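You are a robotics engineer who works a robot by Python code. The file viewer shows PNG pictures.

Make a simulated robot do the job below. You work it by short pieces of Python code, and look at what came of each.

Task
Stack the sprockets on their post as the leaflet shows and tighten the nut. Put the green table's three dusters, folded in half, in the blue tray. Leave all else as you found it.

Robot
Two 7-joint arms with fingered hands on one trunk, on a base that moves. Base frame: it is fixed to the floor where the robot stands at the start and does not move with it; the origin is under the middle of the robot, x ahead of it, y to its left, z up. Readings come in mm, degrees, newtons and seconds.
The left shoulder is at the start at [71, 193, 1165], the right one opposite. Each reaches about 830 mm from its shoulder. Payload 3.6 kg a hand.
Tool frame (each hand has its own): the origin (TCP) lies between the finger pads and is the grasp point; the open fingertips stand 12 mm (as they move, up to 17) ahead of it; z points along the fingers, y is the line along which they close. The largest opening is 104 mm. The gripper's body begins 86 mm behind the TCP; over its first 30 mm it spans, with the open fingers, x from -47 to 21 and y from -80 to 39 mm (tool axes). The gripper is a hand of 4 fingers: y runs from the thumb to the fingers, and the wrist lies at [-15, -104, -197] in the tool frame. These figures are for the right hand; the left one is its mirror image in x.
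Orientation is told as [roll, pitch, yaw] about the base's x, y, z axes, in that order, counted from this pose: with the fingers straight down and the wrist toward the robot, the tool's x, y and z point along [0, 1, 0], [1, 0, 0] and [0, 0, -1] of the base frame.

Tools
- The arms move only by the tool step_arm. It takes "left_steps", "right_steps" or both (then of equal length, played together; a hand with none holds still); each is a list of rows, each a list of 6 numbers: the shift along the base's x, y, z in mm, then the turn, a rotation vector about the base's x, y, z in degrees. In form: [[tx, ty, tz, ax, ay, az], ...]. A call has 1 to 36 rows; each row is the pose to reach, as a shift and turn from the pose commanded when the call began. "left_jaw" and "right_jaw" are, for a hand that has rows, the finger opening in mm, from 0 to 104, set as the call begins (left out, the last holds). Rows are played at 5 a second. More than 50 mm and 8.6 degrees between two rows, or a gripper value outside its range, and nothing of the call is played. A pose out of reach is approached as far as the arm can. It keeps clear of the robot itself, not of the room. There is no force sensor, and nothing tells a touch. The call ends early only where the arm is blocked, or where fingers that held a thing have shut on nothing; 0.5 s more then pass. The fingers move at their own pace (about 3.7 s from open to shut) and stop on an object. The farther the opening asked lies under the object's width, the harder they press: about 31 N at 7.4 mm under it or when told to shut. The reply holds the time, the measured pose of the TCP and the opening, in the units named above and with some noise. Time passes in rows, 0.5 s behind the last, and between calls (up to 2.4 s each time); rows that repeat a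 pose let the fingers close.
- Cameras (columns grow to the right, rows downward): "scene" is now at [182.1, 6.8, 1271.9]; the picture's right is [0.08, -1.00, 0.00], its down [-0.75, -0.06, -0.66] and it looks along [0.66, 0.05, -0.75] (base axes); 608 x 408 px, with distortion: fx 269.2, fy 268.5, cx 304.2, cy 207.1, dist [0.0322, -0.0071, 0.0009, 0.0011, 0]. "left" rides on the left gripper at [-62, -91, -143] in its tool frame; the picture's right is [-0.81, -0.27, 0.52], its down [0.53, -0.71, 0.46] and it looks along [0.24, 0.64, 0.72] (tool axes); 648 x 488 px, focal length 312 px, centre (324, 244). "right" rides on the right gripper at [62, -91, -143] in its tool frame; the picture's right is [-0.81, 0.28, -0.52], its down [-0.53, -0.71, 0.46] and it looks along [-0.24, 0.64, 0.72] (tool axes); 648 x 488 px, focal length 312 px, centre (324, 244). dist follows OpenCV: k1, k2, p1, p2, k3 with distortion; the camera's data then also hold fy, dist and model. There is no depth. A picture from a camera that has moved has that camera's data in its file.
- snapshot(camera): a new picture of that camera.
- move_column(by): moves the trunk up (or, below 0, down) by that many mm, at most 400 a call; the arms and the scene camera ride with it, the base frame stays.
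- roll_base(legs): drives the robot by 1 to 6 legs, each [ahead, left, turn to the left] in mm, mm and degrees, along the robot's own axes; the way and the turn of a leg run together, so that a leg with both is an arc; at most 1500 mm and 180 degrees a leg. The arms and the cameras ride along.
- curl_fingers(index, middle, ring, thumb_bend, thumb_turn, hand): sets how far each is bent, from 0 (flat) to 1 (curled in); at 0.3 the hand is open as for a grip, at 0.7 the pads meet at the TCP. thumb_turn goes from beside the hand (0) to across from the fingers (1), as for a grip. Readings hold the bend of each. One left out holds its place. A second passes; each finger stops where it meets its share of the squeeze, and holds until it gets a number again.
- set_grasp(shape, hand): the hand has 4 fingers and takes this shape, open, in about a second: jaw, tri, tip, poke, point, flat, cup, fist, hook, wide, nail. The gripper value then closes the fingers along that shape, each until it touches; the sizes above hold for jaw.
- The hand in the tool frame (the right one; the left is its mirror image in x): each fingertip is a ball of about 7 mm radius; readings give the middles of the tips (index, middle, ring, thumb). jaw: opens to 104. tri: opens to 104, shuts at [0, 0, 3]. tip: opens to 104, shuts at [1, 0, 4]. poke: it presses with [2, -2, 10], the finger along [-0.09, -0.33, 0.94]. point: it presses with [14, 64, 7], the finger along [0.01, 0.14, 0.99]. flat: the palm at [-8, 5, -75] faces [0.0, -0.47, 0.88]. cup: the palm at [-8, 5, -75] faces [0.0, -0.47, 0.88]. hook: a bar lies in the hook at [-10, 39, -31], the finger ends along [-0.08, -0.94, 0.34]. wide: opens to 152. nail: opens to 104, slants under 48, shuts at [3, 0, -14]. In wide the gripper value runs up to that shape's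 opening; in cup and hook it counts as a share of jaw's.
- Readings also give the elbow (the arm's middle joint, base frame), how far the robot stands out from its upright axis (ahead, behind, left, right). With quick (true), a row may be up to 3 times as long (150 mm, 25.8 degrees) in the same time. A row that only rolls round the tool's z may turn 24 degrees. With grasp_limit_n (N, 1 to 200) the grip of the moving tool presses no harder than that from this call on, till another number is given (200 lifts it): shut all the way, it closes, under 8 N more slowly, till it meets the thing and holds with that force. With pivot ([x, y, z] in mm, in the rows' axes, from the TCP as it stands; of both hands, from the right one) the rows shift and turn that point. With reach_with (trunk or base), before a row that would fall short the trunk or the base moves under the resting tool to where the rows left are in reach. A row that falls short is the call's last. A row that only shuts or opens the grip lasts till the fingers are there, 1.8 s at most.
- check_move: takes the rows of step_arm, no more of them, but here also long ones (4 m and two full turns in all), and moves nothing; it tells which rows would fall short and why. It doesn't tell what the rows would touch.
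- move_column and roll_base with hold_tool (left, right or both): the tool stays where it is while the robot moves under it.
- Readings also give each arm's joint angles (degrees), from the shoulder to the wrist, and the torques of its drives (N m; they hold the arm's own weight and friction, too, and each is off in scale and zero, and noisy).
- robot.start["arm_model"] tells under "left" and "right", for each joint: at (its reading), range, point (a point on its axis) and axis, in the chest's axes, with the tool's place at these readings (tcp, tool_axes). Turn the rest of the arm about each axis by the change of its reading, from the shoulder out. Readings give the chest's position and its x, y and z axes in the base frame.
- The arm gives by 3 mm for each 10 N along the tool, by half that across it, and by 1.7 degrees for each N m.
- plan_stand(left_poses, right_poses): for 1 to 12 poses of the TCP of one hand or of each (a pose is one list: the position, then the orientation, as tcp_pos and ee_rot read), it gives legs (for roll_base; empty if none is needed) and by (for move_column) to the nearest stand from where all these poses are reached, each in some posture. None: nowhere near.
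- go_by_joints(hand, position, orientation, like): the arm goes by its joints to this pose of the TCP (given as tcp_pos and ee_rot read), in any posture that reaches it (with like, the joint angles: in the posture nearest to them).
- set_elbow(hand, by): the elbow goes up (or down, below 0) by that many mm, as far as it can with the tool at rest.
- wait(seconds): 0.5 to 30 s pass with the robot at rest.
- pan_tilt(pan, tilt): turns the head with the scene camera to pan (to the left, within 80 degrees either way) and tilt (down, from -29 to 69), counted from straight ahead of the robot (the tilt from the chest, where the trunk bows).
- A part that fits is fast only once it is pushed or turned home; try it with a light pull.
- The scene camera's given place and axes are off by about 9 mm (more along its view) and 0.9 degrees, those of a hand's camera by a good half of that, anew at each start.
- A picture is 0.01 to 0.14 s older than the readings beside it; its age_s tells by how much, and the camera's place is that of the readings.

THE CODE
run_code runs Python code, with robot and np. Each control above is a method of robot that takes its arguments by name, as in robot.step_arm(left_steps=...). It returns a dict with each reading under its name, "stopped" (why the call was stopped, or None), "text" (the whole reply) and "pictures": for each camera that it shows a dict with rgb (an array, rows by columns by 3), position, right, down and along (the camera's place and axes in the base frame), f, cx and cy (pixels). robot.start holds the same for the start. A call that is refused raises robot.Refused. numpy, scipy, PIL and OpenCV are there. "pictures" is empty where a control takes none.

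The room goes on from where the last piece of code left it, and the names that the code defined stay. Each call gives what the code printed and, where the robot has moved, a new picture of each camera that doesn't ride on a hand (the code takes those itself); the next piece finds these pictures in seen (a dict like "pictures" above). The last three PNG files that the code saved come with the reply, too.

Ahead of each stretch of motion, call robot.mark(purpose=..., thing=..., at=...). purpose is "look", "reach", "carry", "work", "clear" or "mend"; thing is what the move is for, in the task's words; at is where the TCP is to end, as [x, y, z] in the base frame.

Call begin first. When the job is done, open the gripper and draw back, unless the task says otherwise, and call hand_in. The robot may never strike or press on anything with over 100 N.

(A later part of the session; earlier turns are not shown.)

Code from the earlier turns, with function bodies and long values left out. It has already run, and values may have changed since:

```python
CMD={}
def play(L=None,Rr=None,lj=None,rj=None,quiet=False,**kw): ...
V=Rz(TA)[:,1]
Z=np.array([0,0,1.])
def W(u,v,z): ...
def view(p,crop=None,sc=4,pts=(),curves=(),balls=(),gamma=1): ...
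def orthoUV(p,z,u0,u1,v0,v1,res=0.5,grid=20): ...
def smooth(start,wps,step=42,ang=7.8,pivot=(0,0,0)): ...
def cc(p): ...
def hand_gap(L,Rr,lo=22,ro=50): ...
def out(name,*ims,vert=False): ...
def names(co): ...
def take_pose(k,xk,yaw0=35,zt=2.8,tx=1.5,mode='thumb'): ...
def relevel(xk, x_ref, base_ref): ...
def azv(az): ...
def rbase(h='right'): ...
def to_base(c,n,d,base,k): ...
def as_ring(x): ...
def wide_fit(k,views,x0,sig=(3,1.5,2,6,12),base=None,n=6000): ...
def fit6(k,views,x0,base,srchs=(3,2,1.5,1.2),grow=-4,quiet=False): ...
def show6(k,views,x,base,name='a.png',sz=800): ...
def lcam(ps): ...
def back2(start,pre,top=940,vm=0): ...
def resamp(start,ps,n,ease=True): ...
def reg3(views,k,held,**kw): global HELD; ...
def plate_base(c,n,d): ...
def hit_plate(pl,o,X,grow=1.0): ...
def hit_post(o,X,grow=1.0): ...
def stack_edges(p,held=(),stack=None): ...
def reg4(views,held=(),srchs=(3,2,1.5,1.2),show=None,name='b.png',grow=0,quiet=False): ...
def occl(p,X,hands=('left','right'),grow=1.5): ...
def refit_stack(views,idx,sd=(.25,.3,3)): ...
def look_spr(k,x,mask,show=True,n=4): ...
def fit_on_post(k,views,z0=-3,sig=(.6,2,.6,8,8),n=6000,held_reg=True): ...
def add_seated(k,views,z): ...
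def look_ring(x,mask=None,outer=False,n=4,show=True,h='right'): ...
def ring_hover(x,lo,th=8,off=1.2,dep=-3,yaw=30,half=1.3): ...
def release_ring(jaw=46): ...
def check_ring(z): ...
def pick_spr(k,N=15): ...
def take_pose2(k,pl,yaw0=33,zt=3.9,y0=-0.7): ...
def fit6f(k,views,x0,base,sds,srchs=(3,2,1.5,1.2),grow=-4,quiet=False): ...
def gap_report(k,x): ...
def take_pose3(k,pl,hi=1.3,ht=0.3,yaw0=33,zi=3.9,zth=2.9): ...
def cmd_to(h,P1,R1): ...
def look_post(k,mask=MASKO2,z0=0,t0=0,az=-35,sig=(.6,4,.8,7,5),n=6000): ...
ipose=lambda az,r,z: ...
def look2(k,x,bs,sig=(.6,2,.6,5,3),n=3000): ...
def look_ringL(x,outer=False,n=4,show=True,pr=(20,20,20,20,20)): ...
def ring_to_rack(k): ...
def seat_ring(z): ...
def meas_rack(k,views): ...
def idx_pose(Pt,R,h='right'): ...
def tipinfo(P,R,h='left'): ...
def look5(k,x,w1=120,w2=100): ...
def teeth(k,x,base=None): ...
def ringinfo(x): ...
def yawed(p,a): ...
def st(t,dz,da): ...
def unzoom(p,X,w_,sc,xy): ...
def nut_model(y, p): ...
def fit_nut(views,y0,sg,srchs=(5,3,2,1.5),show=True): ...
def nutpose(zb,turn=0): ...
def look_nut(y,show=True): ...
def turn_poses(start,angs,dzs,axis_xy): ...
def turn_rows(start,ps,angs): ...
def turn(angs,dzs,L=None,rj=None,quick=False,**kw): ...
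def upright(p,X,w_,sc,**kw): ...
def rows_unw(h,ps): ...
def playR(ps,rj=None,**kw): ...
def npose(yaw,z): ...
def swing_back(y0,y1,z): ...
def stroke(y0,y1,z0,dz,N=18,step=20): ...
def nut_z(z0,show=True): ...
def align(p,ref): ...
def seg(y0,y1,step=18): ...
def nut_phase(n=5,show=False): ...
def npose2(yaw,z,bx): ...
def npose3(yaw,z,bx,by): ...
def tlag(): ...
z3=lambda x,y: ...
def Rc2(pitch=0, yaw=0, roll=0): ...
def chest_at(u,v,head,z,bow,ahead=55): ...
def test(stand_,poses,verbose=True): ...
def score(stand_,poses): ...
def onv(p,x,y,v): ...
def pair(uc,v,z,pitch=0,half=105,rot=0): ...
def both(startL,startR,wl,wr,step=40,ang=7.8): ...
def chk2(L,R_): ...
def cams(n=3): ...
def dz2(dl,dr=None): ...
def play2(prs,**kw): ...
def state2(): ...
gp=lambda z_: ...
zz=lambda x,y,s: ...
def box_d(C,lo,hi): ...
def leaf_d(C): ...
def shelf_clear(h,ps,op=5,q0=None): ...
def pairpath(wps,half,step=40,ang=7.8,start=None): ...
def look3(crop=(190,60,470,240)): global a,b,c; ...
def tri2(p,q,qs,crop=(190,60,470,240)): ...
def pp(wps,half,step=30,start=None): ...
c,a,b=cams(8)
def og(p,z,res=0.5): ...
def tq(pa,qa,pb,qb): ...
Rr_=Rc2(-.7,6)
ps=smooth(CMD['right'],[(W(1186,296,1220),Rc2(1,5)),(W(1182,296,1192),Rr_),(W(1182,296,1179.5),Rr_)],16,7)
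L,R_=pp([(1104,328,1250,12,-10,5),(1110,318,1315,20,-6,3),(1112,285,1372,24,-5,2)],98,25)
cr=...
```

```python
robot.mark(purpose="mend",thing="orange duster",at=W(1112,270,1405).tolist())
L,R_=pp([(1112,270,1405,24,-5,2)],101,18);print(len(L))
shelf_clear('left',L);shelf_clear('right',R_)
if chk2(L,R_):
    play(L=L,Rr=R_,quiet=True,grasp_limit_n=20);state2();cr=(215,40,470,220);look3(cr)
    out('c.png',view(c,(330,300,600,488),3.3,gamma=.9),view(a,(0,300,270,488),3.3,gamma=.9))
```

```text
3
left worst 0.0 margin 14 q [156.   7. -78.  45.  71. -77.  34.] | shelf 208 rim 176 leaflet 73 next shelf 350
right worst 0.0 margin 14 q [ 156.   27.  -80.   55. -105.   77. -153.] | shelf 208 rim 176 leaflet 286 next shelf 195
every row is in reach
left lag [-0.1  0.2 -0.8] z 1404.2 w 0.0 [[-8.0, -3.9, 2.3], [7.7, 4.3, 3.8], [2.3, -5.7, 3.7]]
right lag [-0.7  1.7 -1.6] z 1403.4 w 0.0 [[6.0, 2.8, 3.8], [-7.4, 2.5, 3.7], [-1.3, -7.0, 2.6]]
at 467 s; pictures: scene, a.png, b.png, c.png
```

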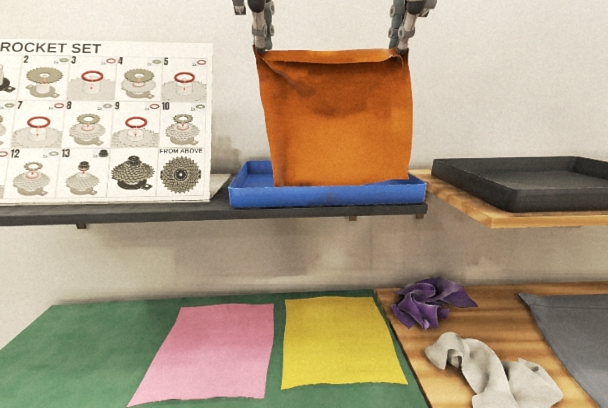

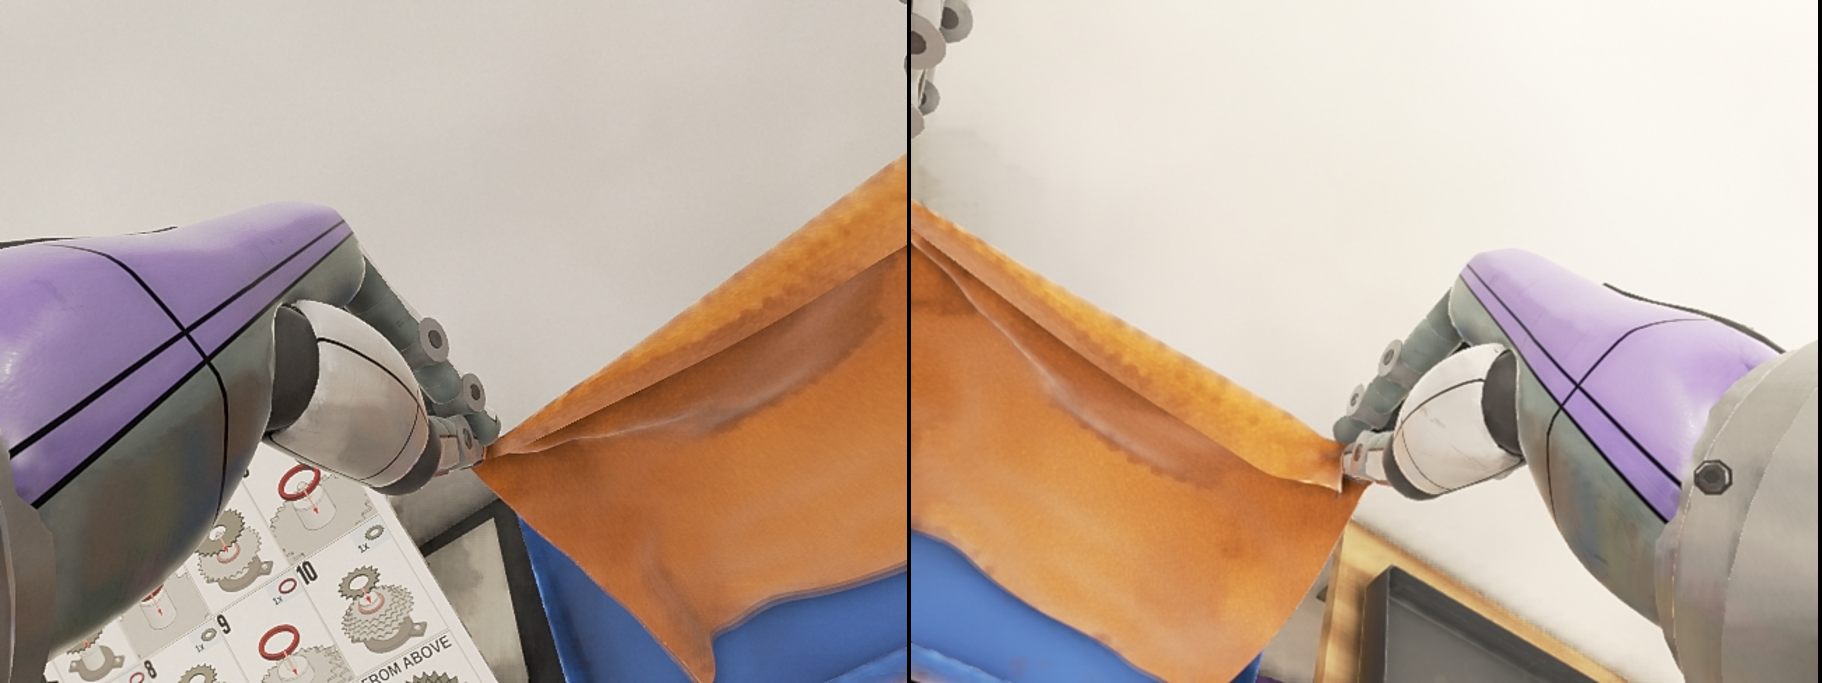

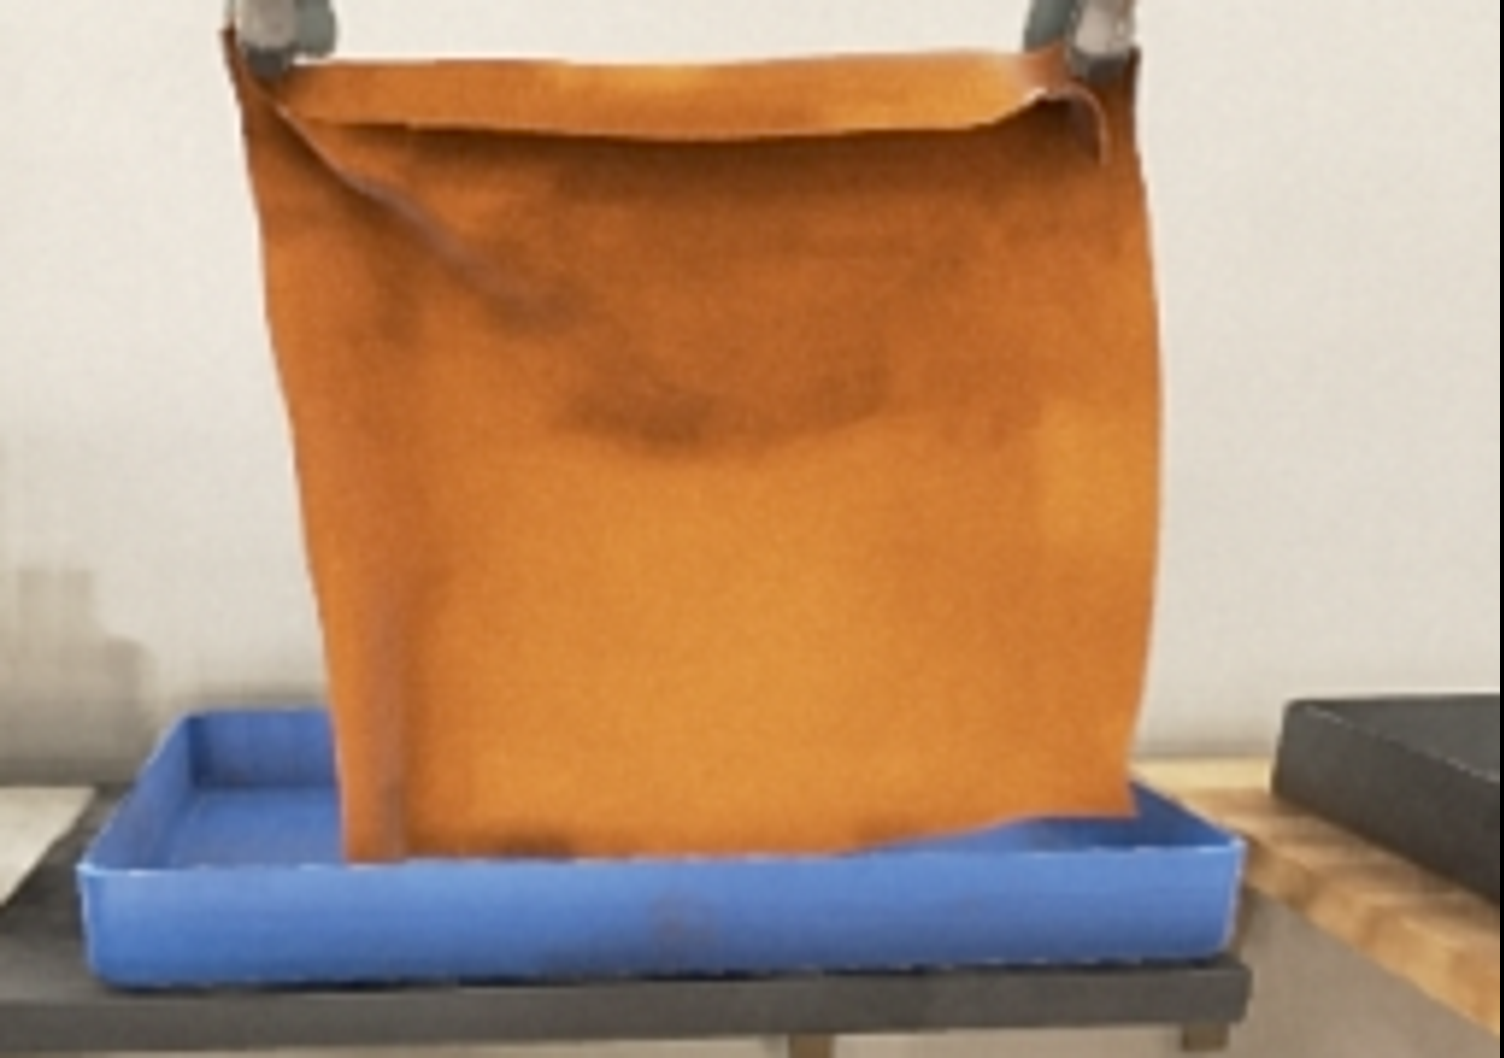

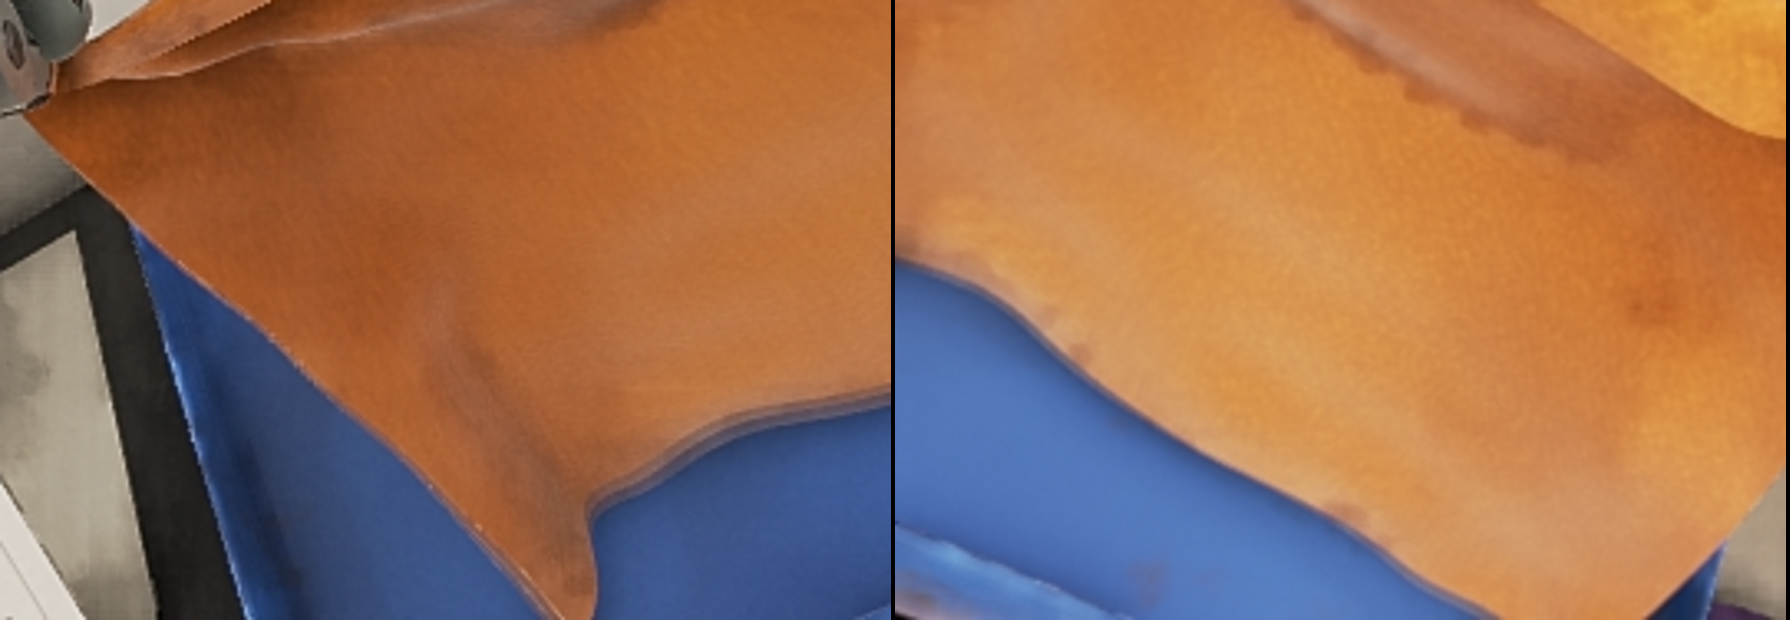

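```python
def pq(wps,half,step=25,dzr=0,dvr=0,start=None):
    prs=[]
    for w in wps:
        l,r=pair(*w[:4],half);yl=w[4] if len(w)>4 else 0;yr=w[5] if len(w)>5 else 0
        prs.append(((l[0],Rc2(w[3],yl)),(r[0]+dzr*Z+dvr*V,Rc2(w[3],yr))))
    sL,sR=start or (CMD['left'],CMD['right'])
    return both(sL,sR,[p[0] for p in prs],[p[1] for p in prs],step,7.5)
robot.mark(purpose="mend",thing="orange duster",at=W(1112,335,1345).tolist())
L,R_=pq([(1112,278,1390,22,-5,2),(1112,305,1372,20,-5,2),(1112,335,1345,20,-5,2)],101,16,dzr=-8);print(len(L))
shelf_clear('left',L);shelf_clear('right',R_)
if chk2(L,R_):
    play(L=L,Rr=R_,quiet=True,grasp_limit_n=20);state2();cr=(215,60,470,220);look3(cr)
    out('c.png',orthoUV(cc(c),1166,940,1290,215,470,0.4,20),orthoUV(cc(a),1166,940,1290,215,470,0.4,20))
```

```text
7
left worst 1.1 margin 9 q [151.  -8. -76.  11.  73. -68.  16.] | shelf 171 rim 148 leaflet 53 next shelf 333
right worst 0.0 margin 12 q [ 148.   20.  -81.   40. -105.   70. -160.] | shelf 163 rim 140 leaflet 253 next shelf 157
left hand would fall short: row 7 (row 7: the arm is stretched; short by 6.0 mm and 0.0 degrees; the last pose is in reach with the trunk moved by 50.0 mm; with reach_with the robot looks for a place from which the rows are in reach)
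at 467 s; pictures: scene
```

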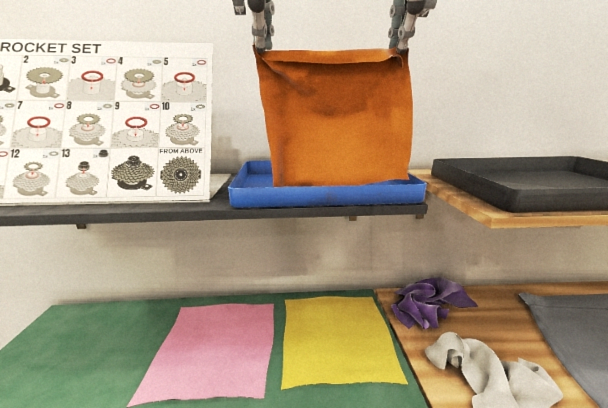

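```python
L,R_=pq([(1112,278,1390,24,-5,2),(1112,305,1372,25,-5,2),(1112,335,1345,27,-5,2)],101,16,dzr=-8);print(len(L))
shelf_clear('left',L);shelf_clear('right',R_)
if chk2(L,R_):
    play(L=L,Rr=R_,quiet=True,grasp_limit_n=20);state2();cr=(215,60,470,220);look3(cr)
    out('c.png',orthoUV(cc(c),1166,940,1290,215,470,0.4,20),orthoUV(cc(a),1166,940,1290,215,470,0.4,20))
```

```text
7
left worst 0.0 margin 16 q [148.   7. -80.  43.  66. -66.  35.] | shelf 170 rim 147 leaflet 54 next shelf 324
right worst 0.0 margin 15 q [ 147.   27.  -82.   56. -110.   65. -150.] | shelf 162 rim 139 leaflet 257 next shelf 158
every row is in reach
left lag [-0.3  1.1 -0.8] z 1344.2 w 0.0 [[-8.0, -3.9, 2.3], [7.7, 4.3, 3.8], [2.3, -5.7, 3.7]]
right lag [-0.4  1.3 -1.4] z 1335.6 w 0.0 [[6.0, 2.8, 3.8], [-7.4, 2.5, 3.7], [-2.6, -7.0, 3.1]]
at 471 s; pictures: scene, a.png, b.png, c.png
```

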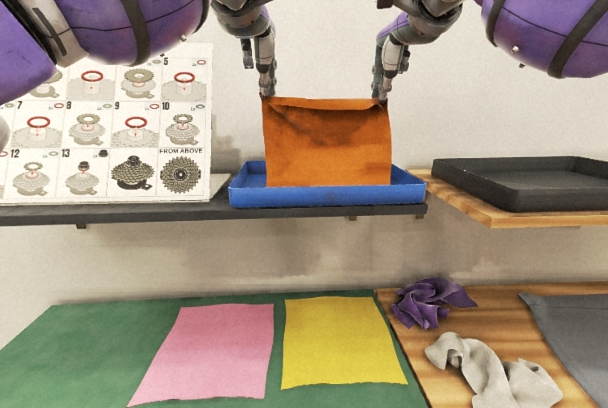

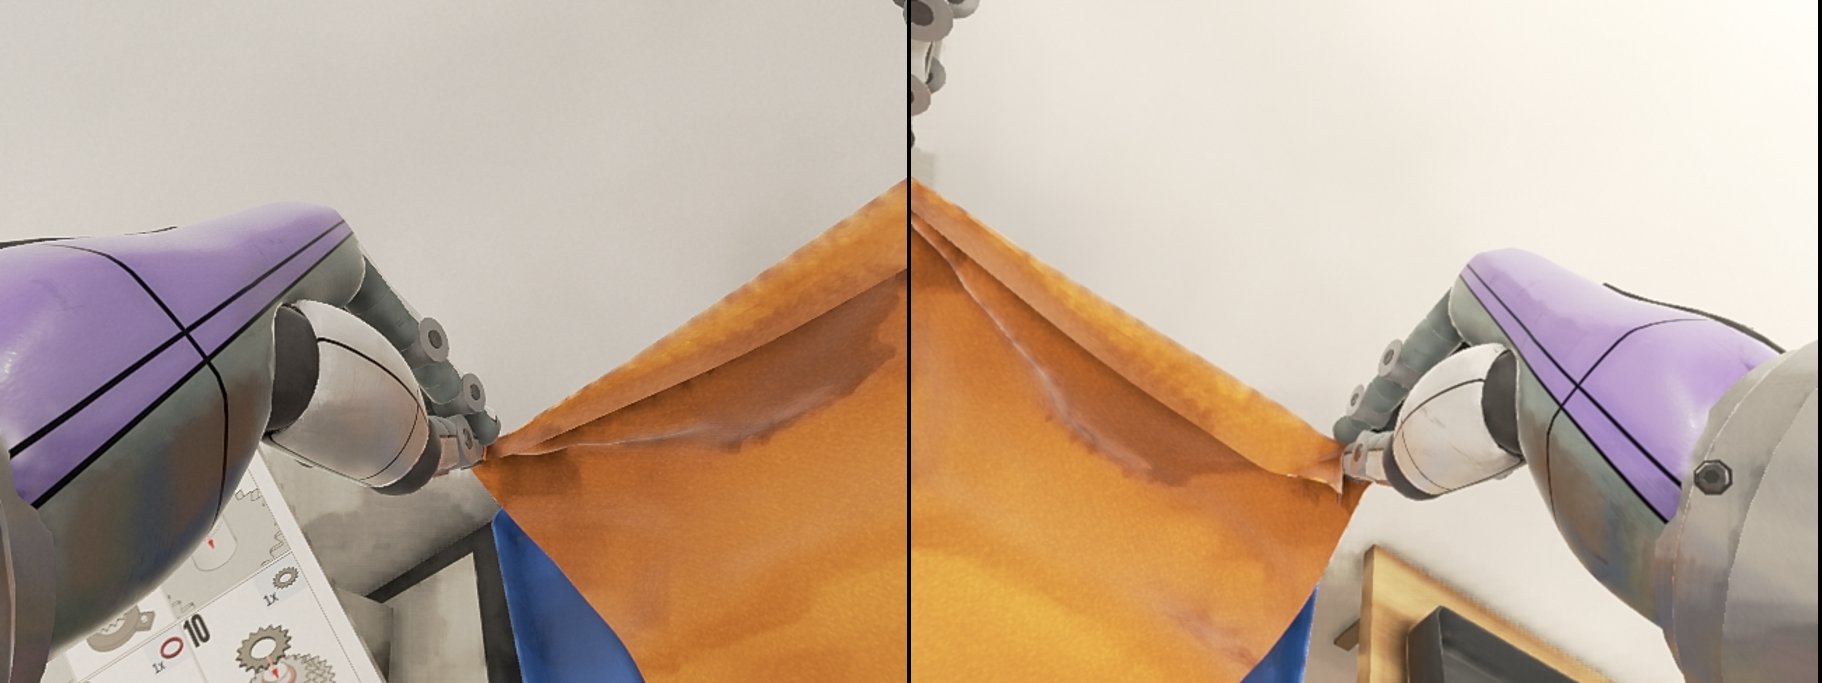

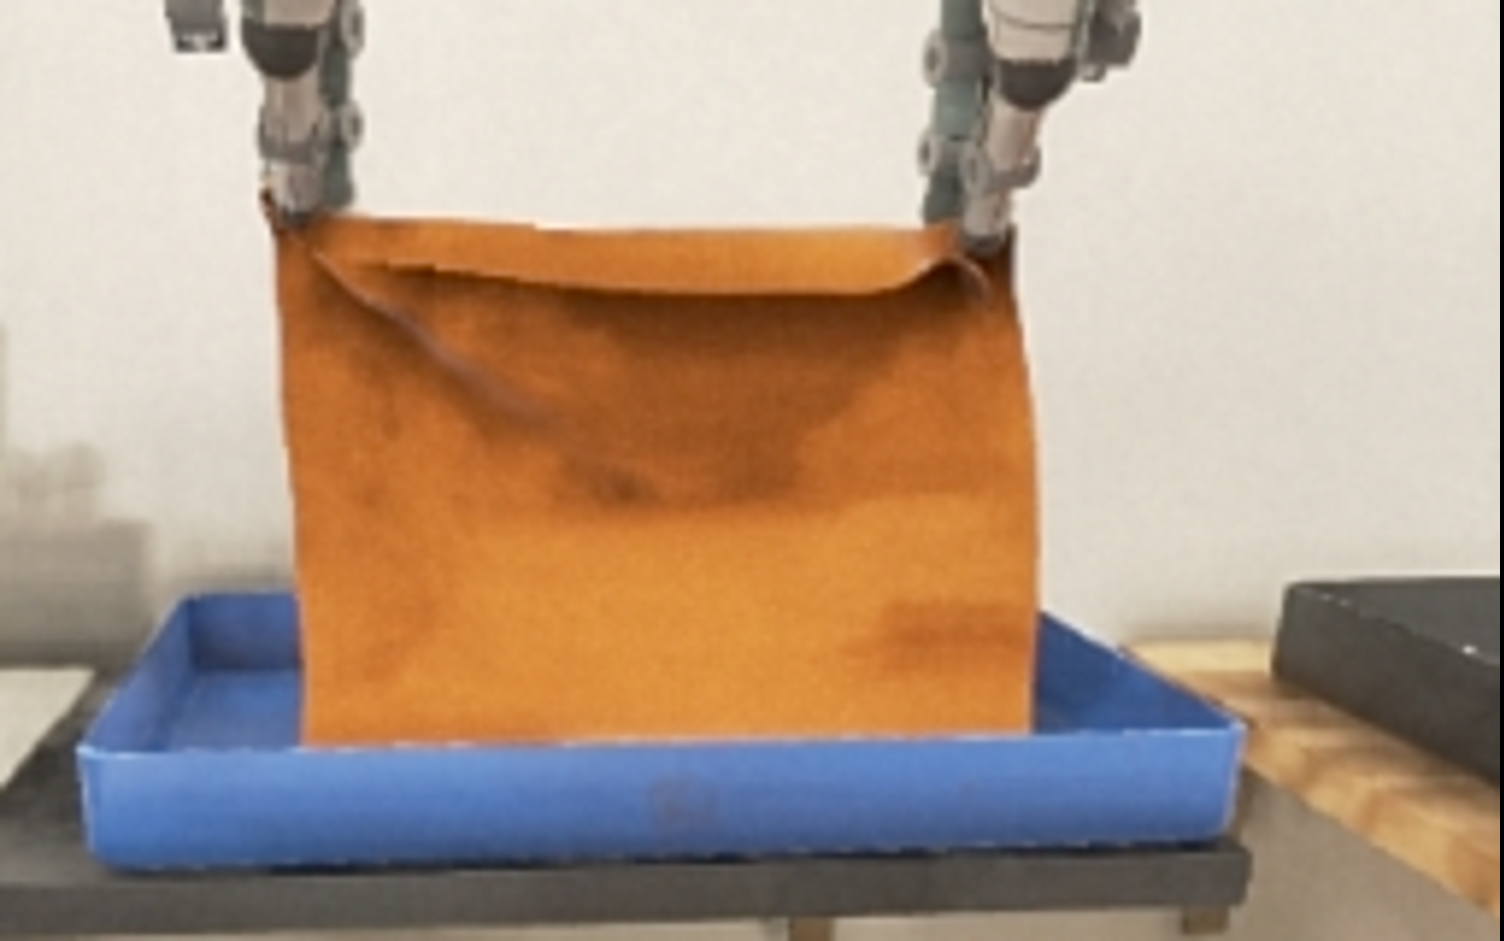

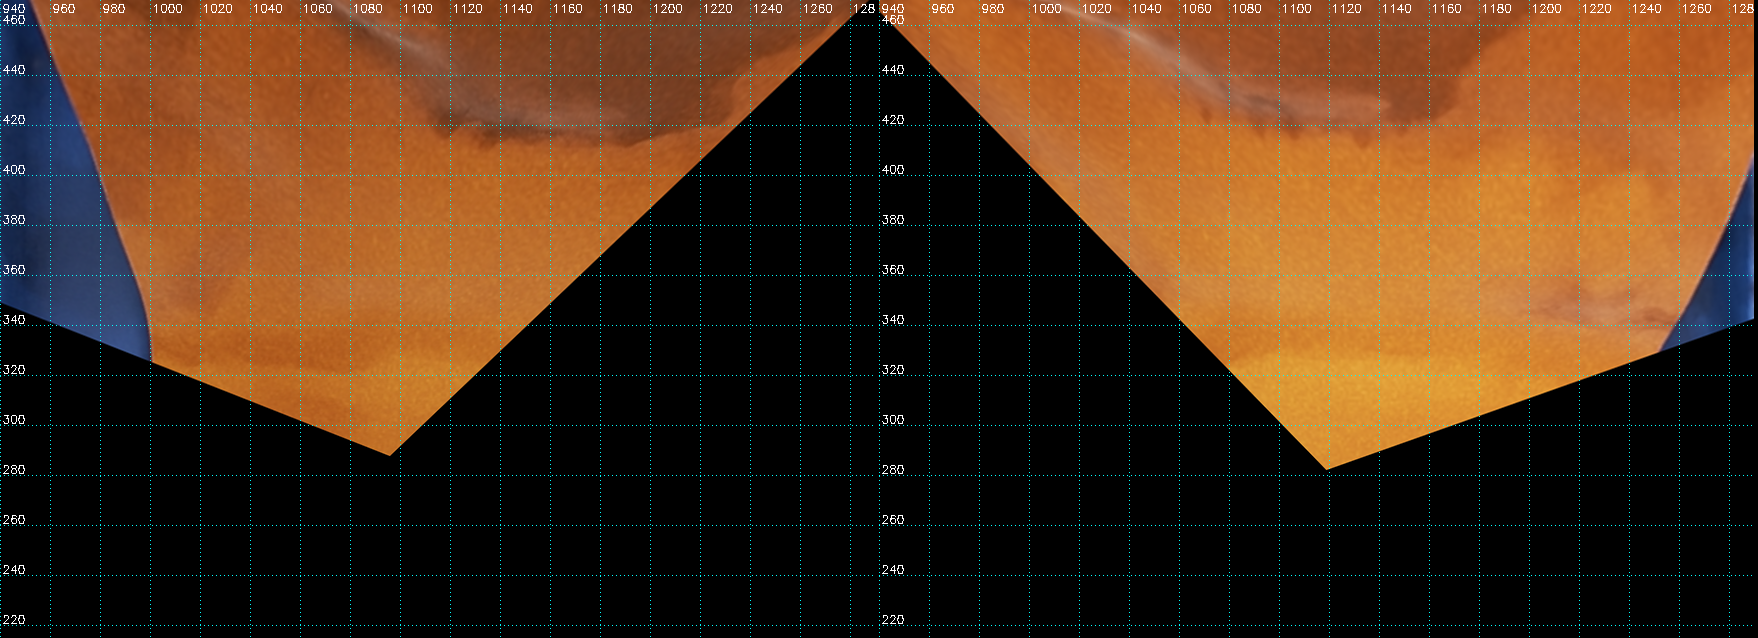

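```python
robot.mark(purpose="work",thing="orange duster",at=W(1115,325,1222).tolist())
L,R_=pq([(1113,378,1322,33,-5,2),(1114,408,1292,34,-5,2),(1115,392,1262,26,-5,2),(1116,355,1240,15,-5,2),(1116,325,1222,4,-5,2)],101,20,dzr=-5);print(len(L))
shelf_clear('left',L);shelf_clear('right',R_)
if chk2(L,R_):
    play(L=L,Rr=R_,quiet=True,grasp_limit_n=20);state2();cr=(215,120,470,280);look3(cr)
    out('c.png',orthoUV(cc(c),1166,940,1290,215,470,0.4,20),orthoUV(cc(a),1166,940,1290,215,470,0.4,20))
```

```text
11
left worst 0.1 margin 20 q [140.  -3. -77.  24.  73. -77.  22.] | shelf 50 rim 51 leaflet 51 next shelf 275
right worst 0.0 margin 13 q [ 140.   22.  -83.   44. -101.   77. -159.] | shelf 45 rim 39 leaflet 230 next shelf 86
every row is in reach
left lag [-0.6  0.8 -0.7] z 1221.3 w 0.0 [[-8.0, -3.9, 2.3], [7.5, 3.7, 4.8], [2.3, -5.2, 1.4]]
right lag [-0.8  1.1 -1.5] z 1215.5 w 0.0 [[6.0, 2.8, 3.8], [-8.4, 3.5, 4.8], [-1.9, -6.5, 3.3]]
at 475 s; pictures: scene, a.png, b.png, c.png
```

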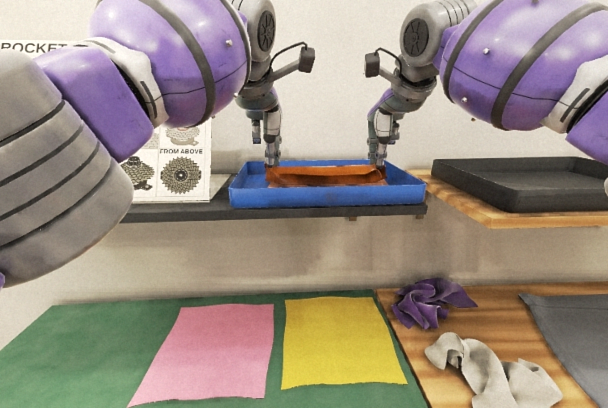

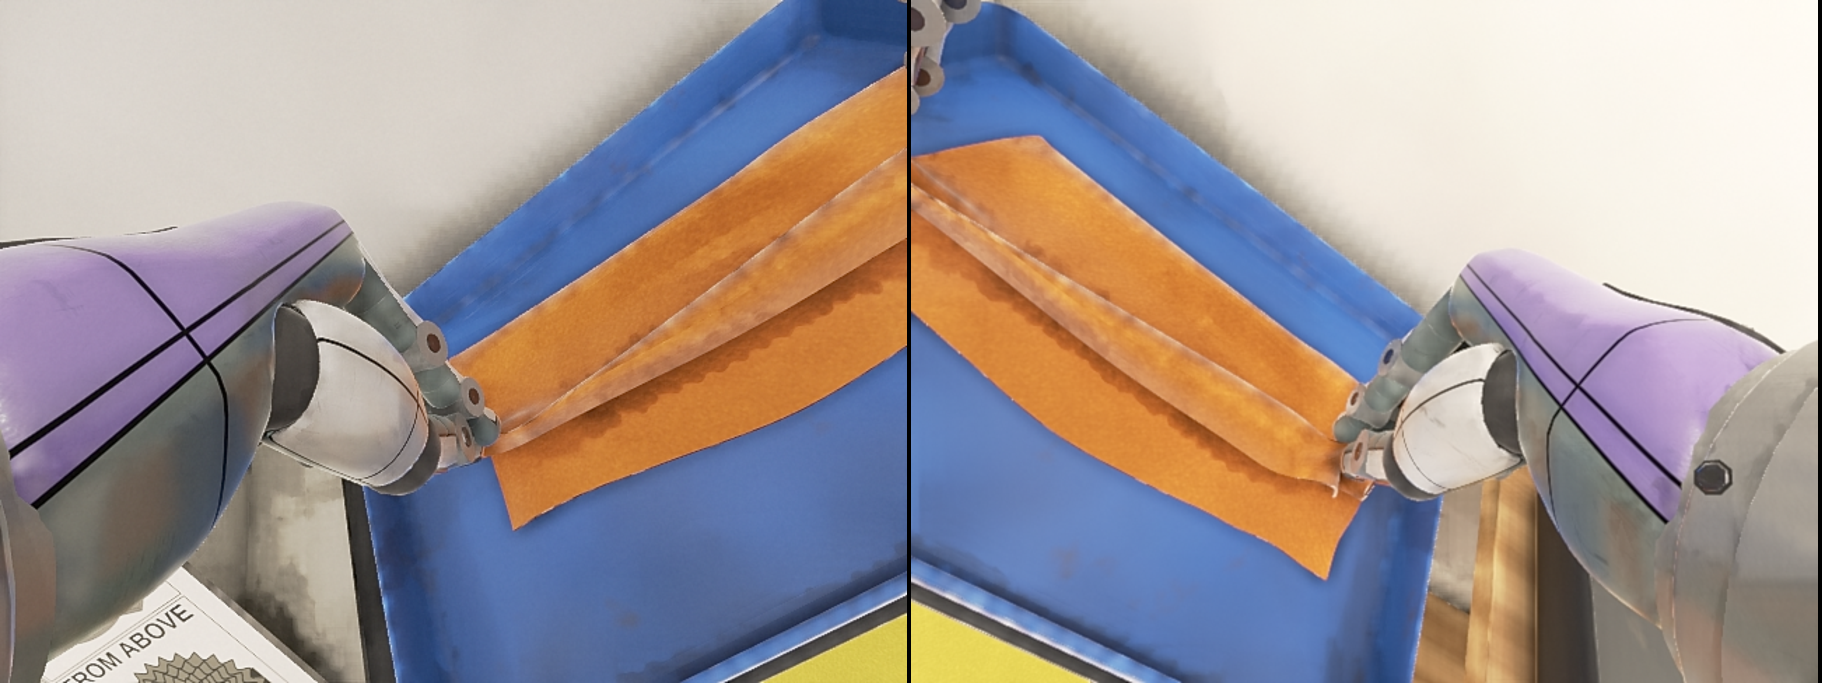

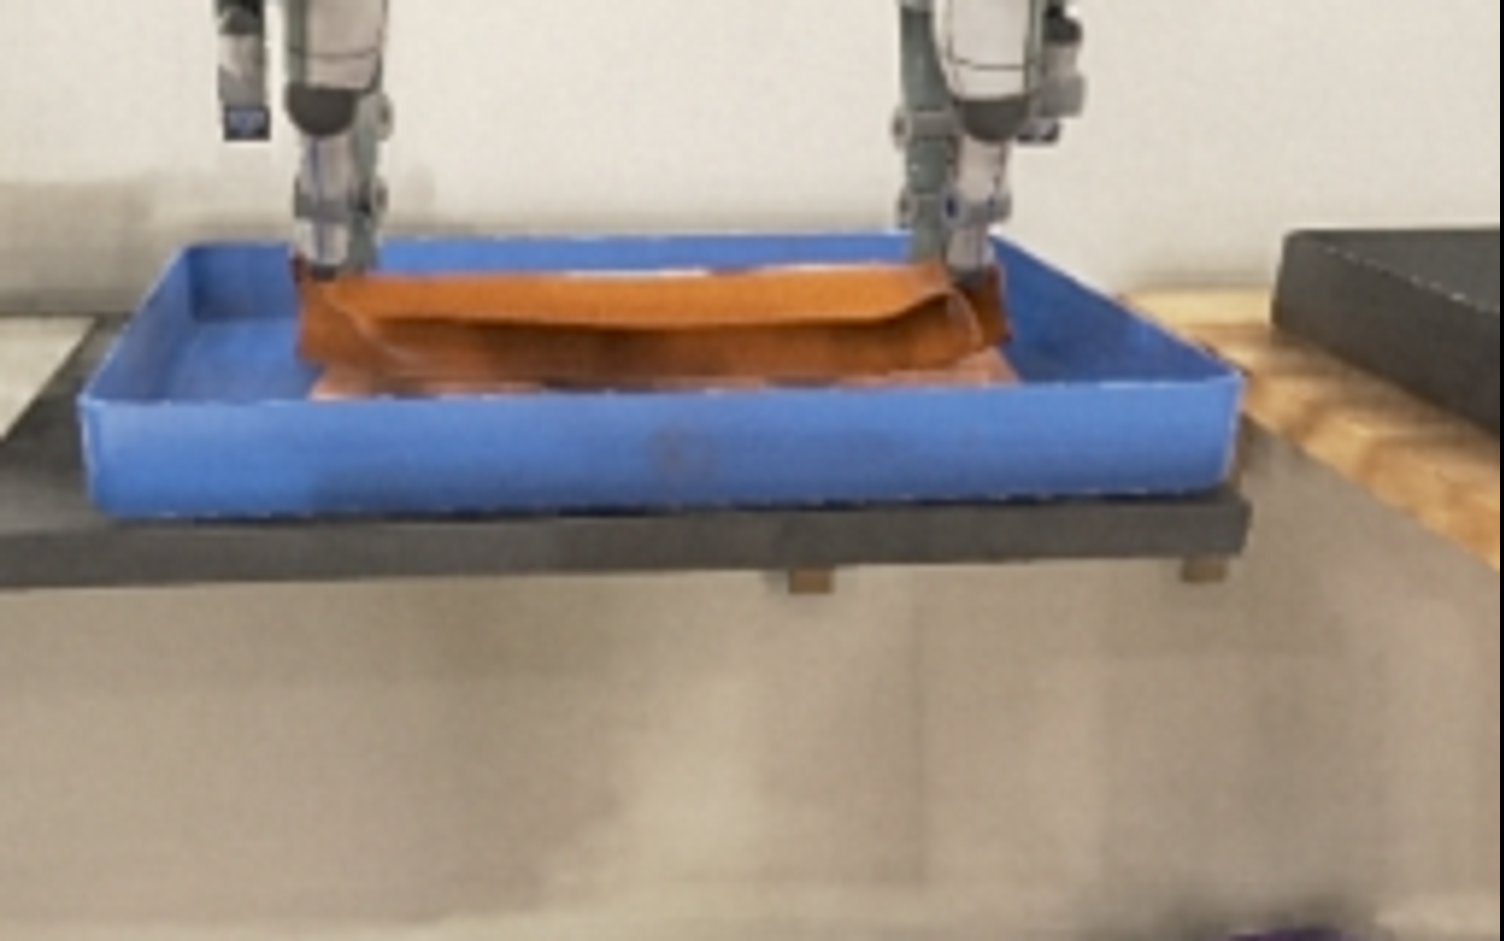

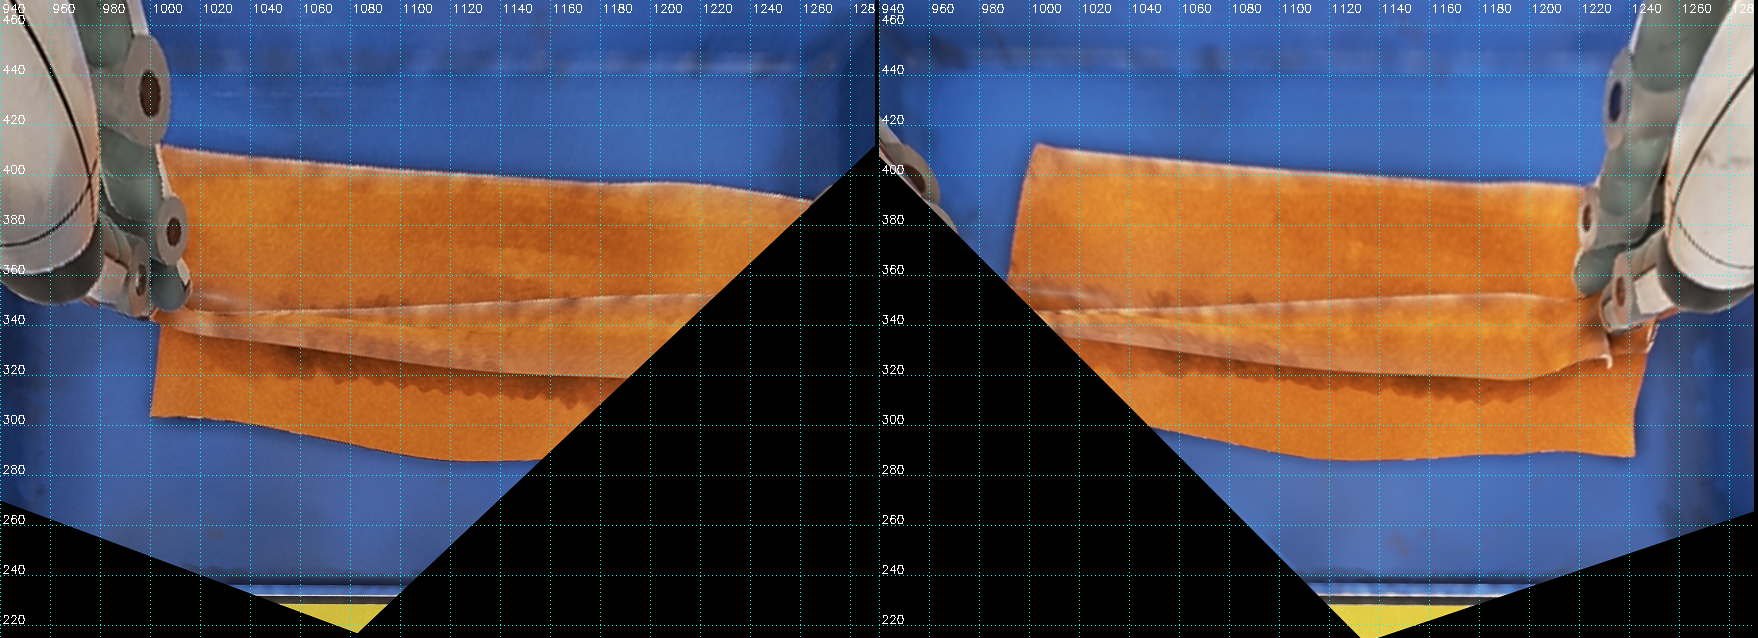

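```python
robot.mark(purpose="mend",thing="orange duster",at=W(1118,345,1225).tolist())
L,R_=pq([(1117,365,1262,20,-5,2),(1118,408,1286,35,-5,2),(1119,430,1274,38,-5,2),(1119,428,1262,36,-5,2),(1119,395,1255,26,-5,2),(1119,348,1228,9,-5,2)],101,18,dzr=-6,dvr=-10);print(len(L))
shelf_clear('left',L);shelf_clear('right',R_)
if chk2(L,R_):
    play(L=L,Rr=R_,quiet=True,grasp_limit_n=20);state2();cr=(215,120,470,280);look3(cr)
    out('c.png',orthoUV(cc(c),1166,940,1290,215,470,0.4,20),orthoUV(cc(a),1166,940,1290,215,470,0.4,20))
```

```text
14
left worst 0.3 margin 9 q [141.  -9. -76.  11.  72. -70.  16.] | shelf 55 rim 56 leaflet 50 next shelf 264
right worst 0.0 margin 15 q [ 139.   24.  -83.   48. -103.   72. -157.] | shelf 49 rim 39 leaflet 232 next shelf 87
every row is in reach
left lag [-0.4  0.  -1.8] z 1226.2 w 0.0 [[-6.9, -4.9, 1.7], [9.6, 4.9, 4.5], [3.3, -3.8, 1.8]]
right lag [ 0.8  0.8 -1.5] z 1220.5 w 0.0 [[6.0, 2.8, 3.8], [-8.4, 3.5, 4.8], [-1.8, -6.3, 3.2]]
at 479 s; pictures: scene, a.png, b.png, c.png
```

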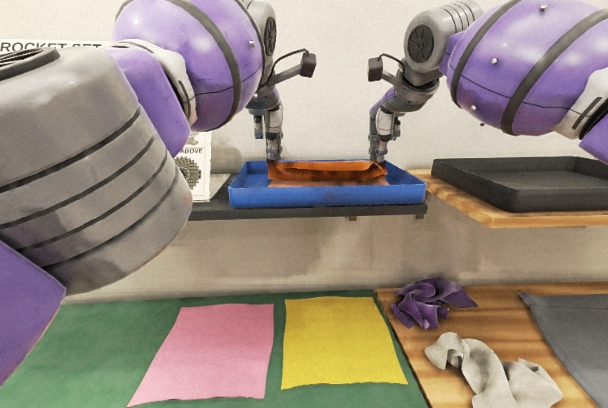

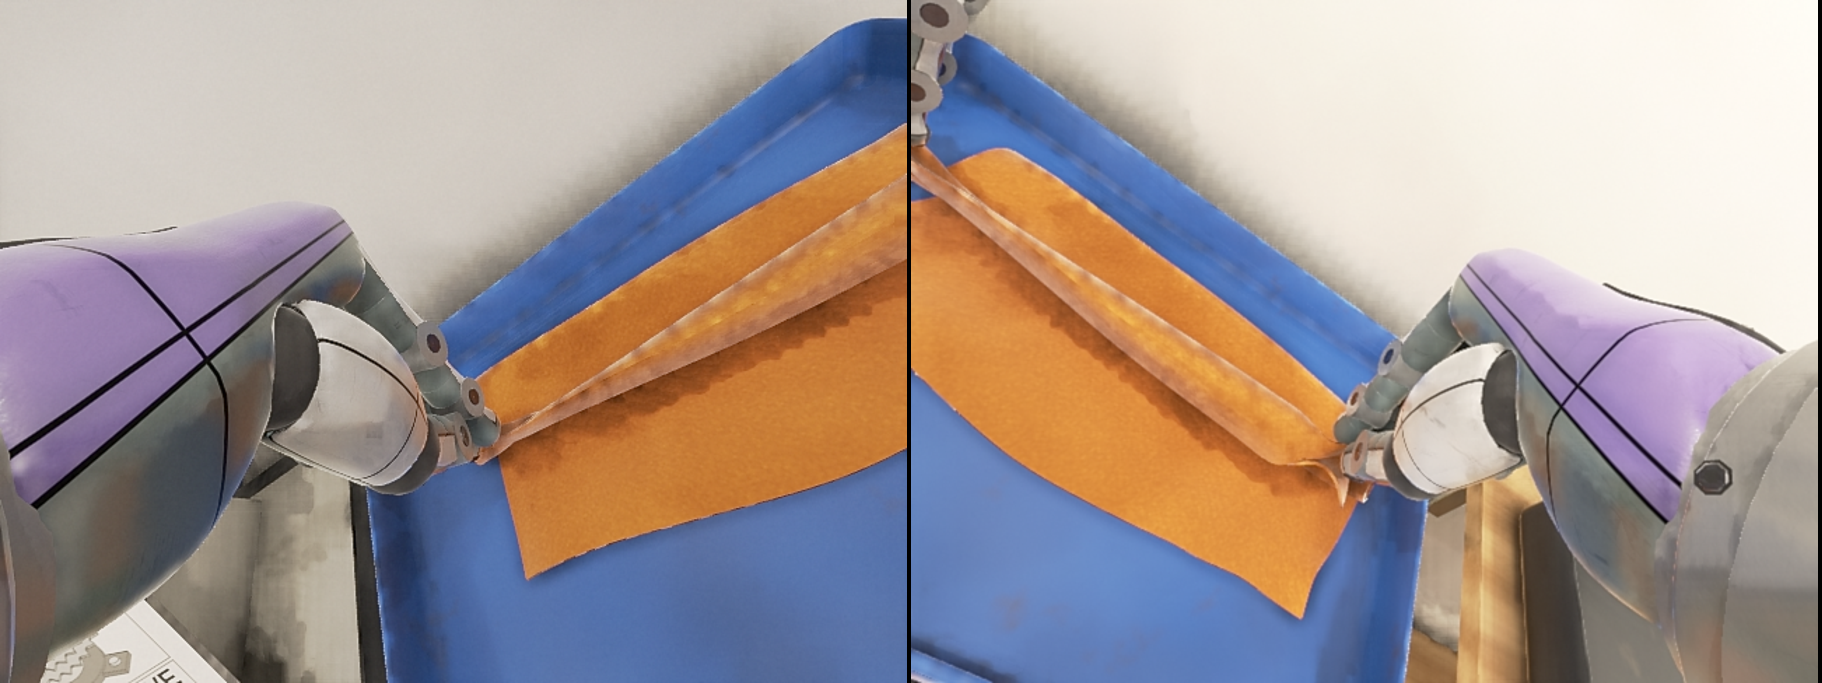

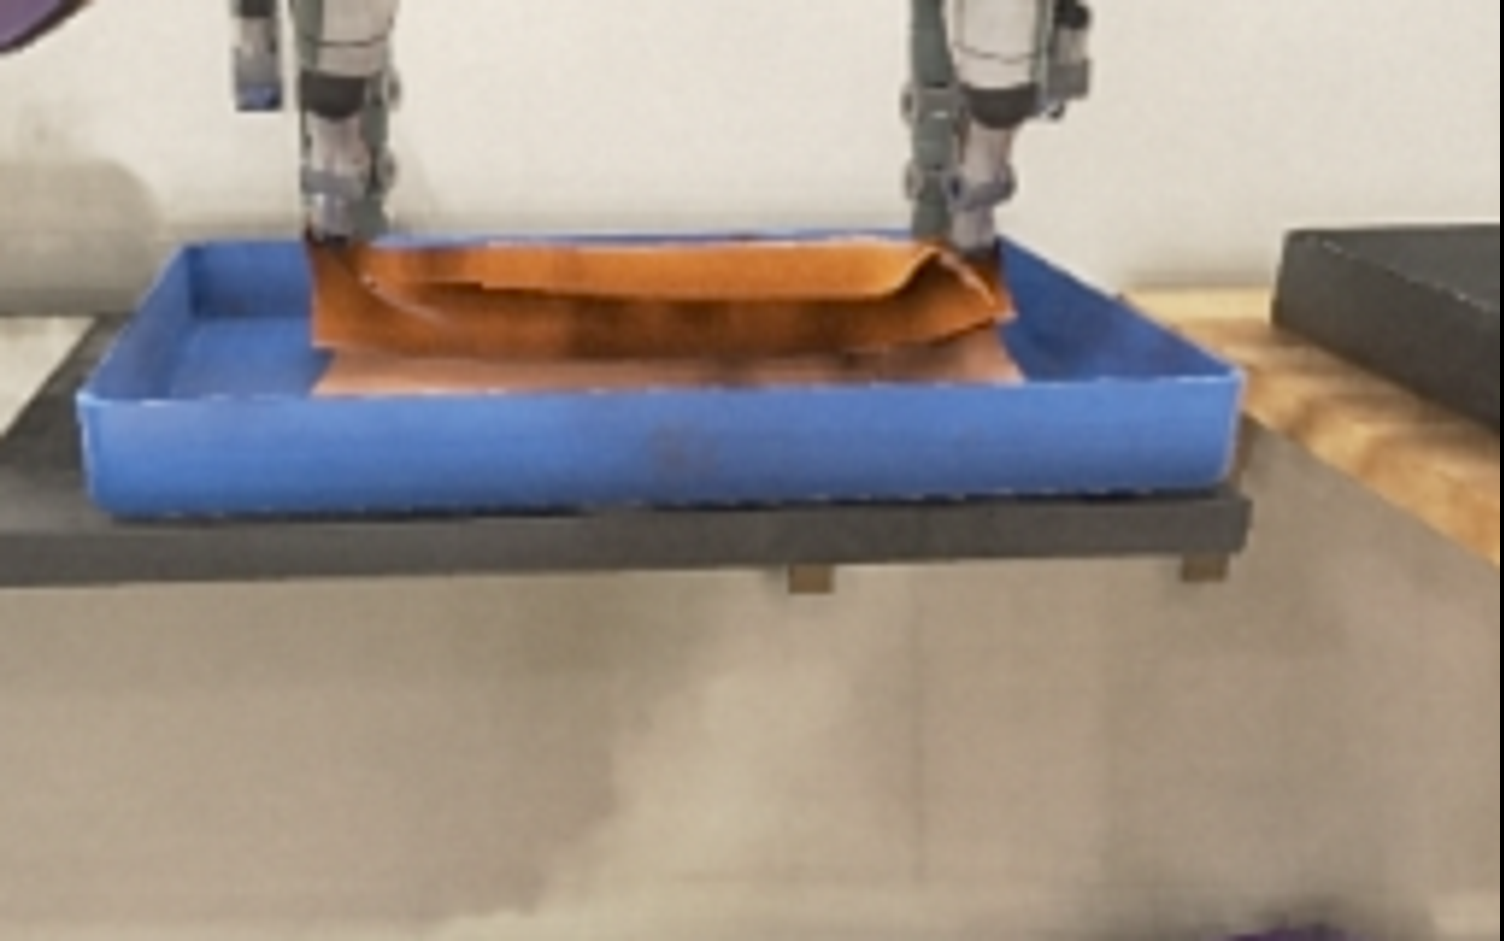

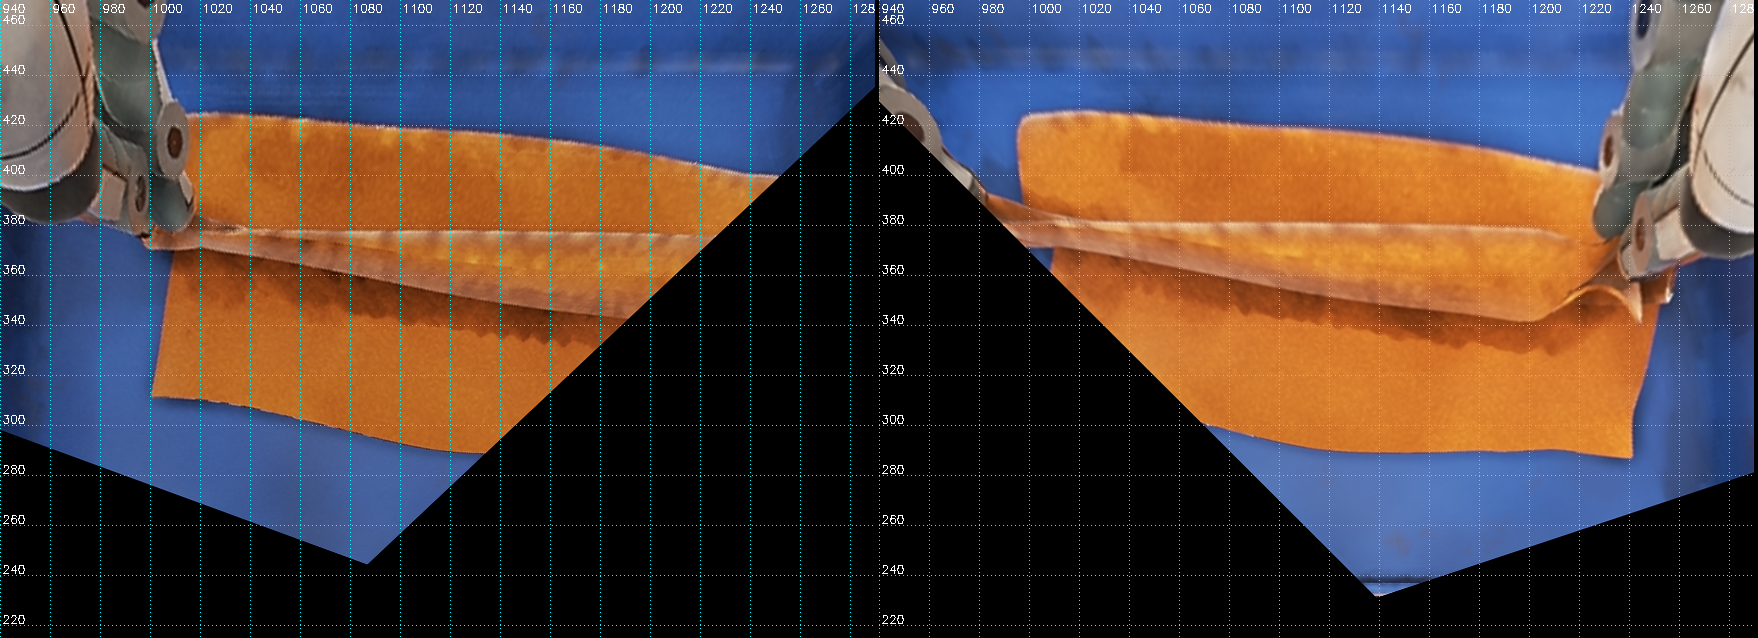

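```python
robot.mark(purpose="work",thing="orange duster",at=W(1118,315,1186).tolist())
wl=[(W(1017,328,1210),Rc2(3,-7)),(W(1016,312,1199),Rc2(-1,-10)),(W(1016,318,1186),Rc2(-1,-10))]
wr=[(W(1220,320,1208),Rc2(-2,2)),(W(1220,304,1199),Rc2(-9,2)),(W(1220,311,1186),Rc2(-9,2))]
L,R_=both(CMD['left'],CMD['right'],wl,wr,10,5);print(len(L))
shelf_clear('left',L,26);shelf_clear('right',R_,26)
if chk2(L,R_):
    play(L=L,Rr=R_,quiet=True,grasp_limit_n=20);state2();cr=(215,120,470,280);look3(cr)
    out('c.png',orthoUV(cc(c),1166,940,1290,215,470,0.4,20),orthoUV(cc(a),1166,940,1290,215,470,0.4,20))
```

```text
7
left worst 2.0 margin 1 q [140. -12. -77.   3.  79. -76.   6.] | shelf 15 rim 31 leaflet 57 next shelf 269
right worst 1.2 margin 1 q [ 141.   11.  -90.   22.  -90.   84. -171.] | shelf 12 rim 21 leaflet 233 next shelf 73
every row is in reach
left lag [-0.2  0.7  0. ] z 1186.0 w 0.0 [[-6.9, -4.9, 1.7], [9.6, 4.9, 4.5], [2.1, -4.1, 2.4]]
right lag [ 1.1 -0.5 -1.2] z 1184.8 w 0.0 [[6.0, 2.8, 3.8], [-7.6, 4.5, 3.8], [-1.6, -5.6, 3.1]]
at 481 s; pictures: scene, a.png, b.png, c.png
```

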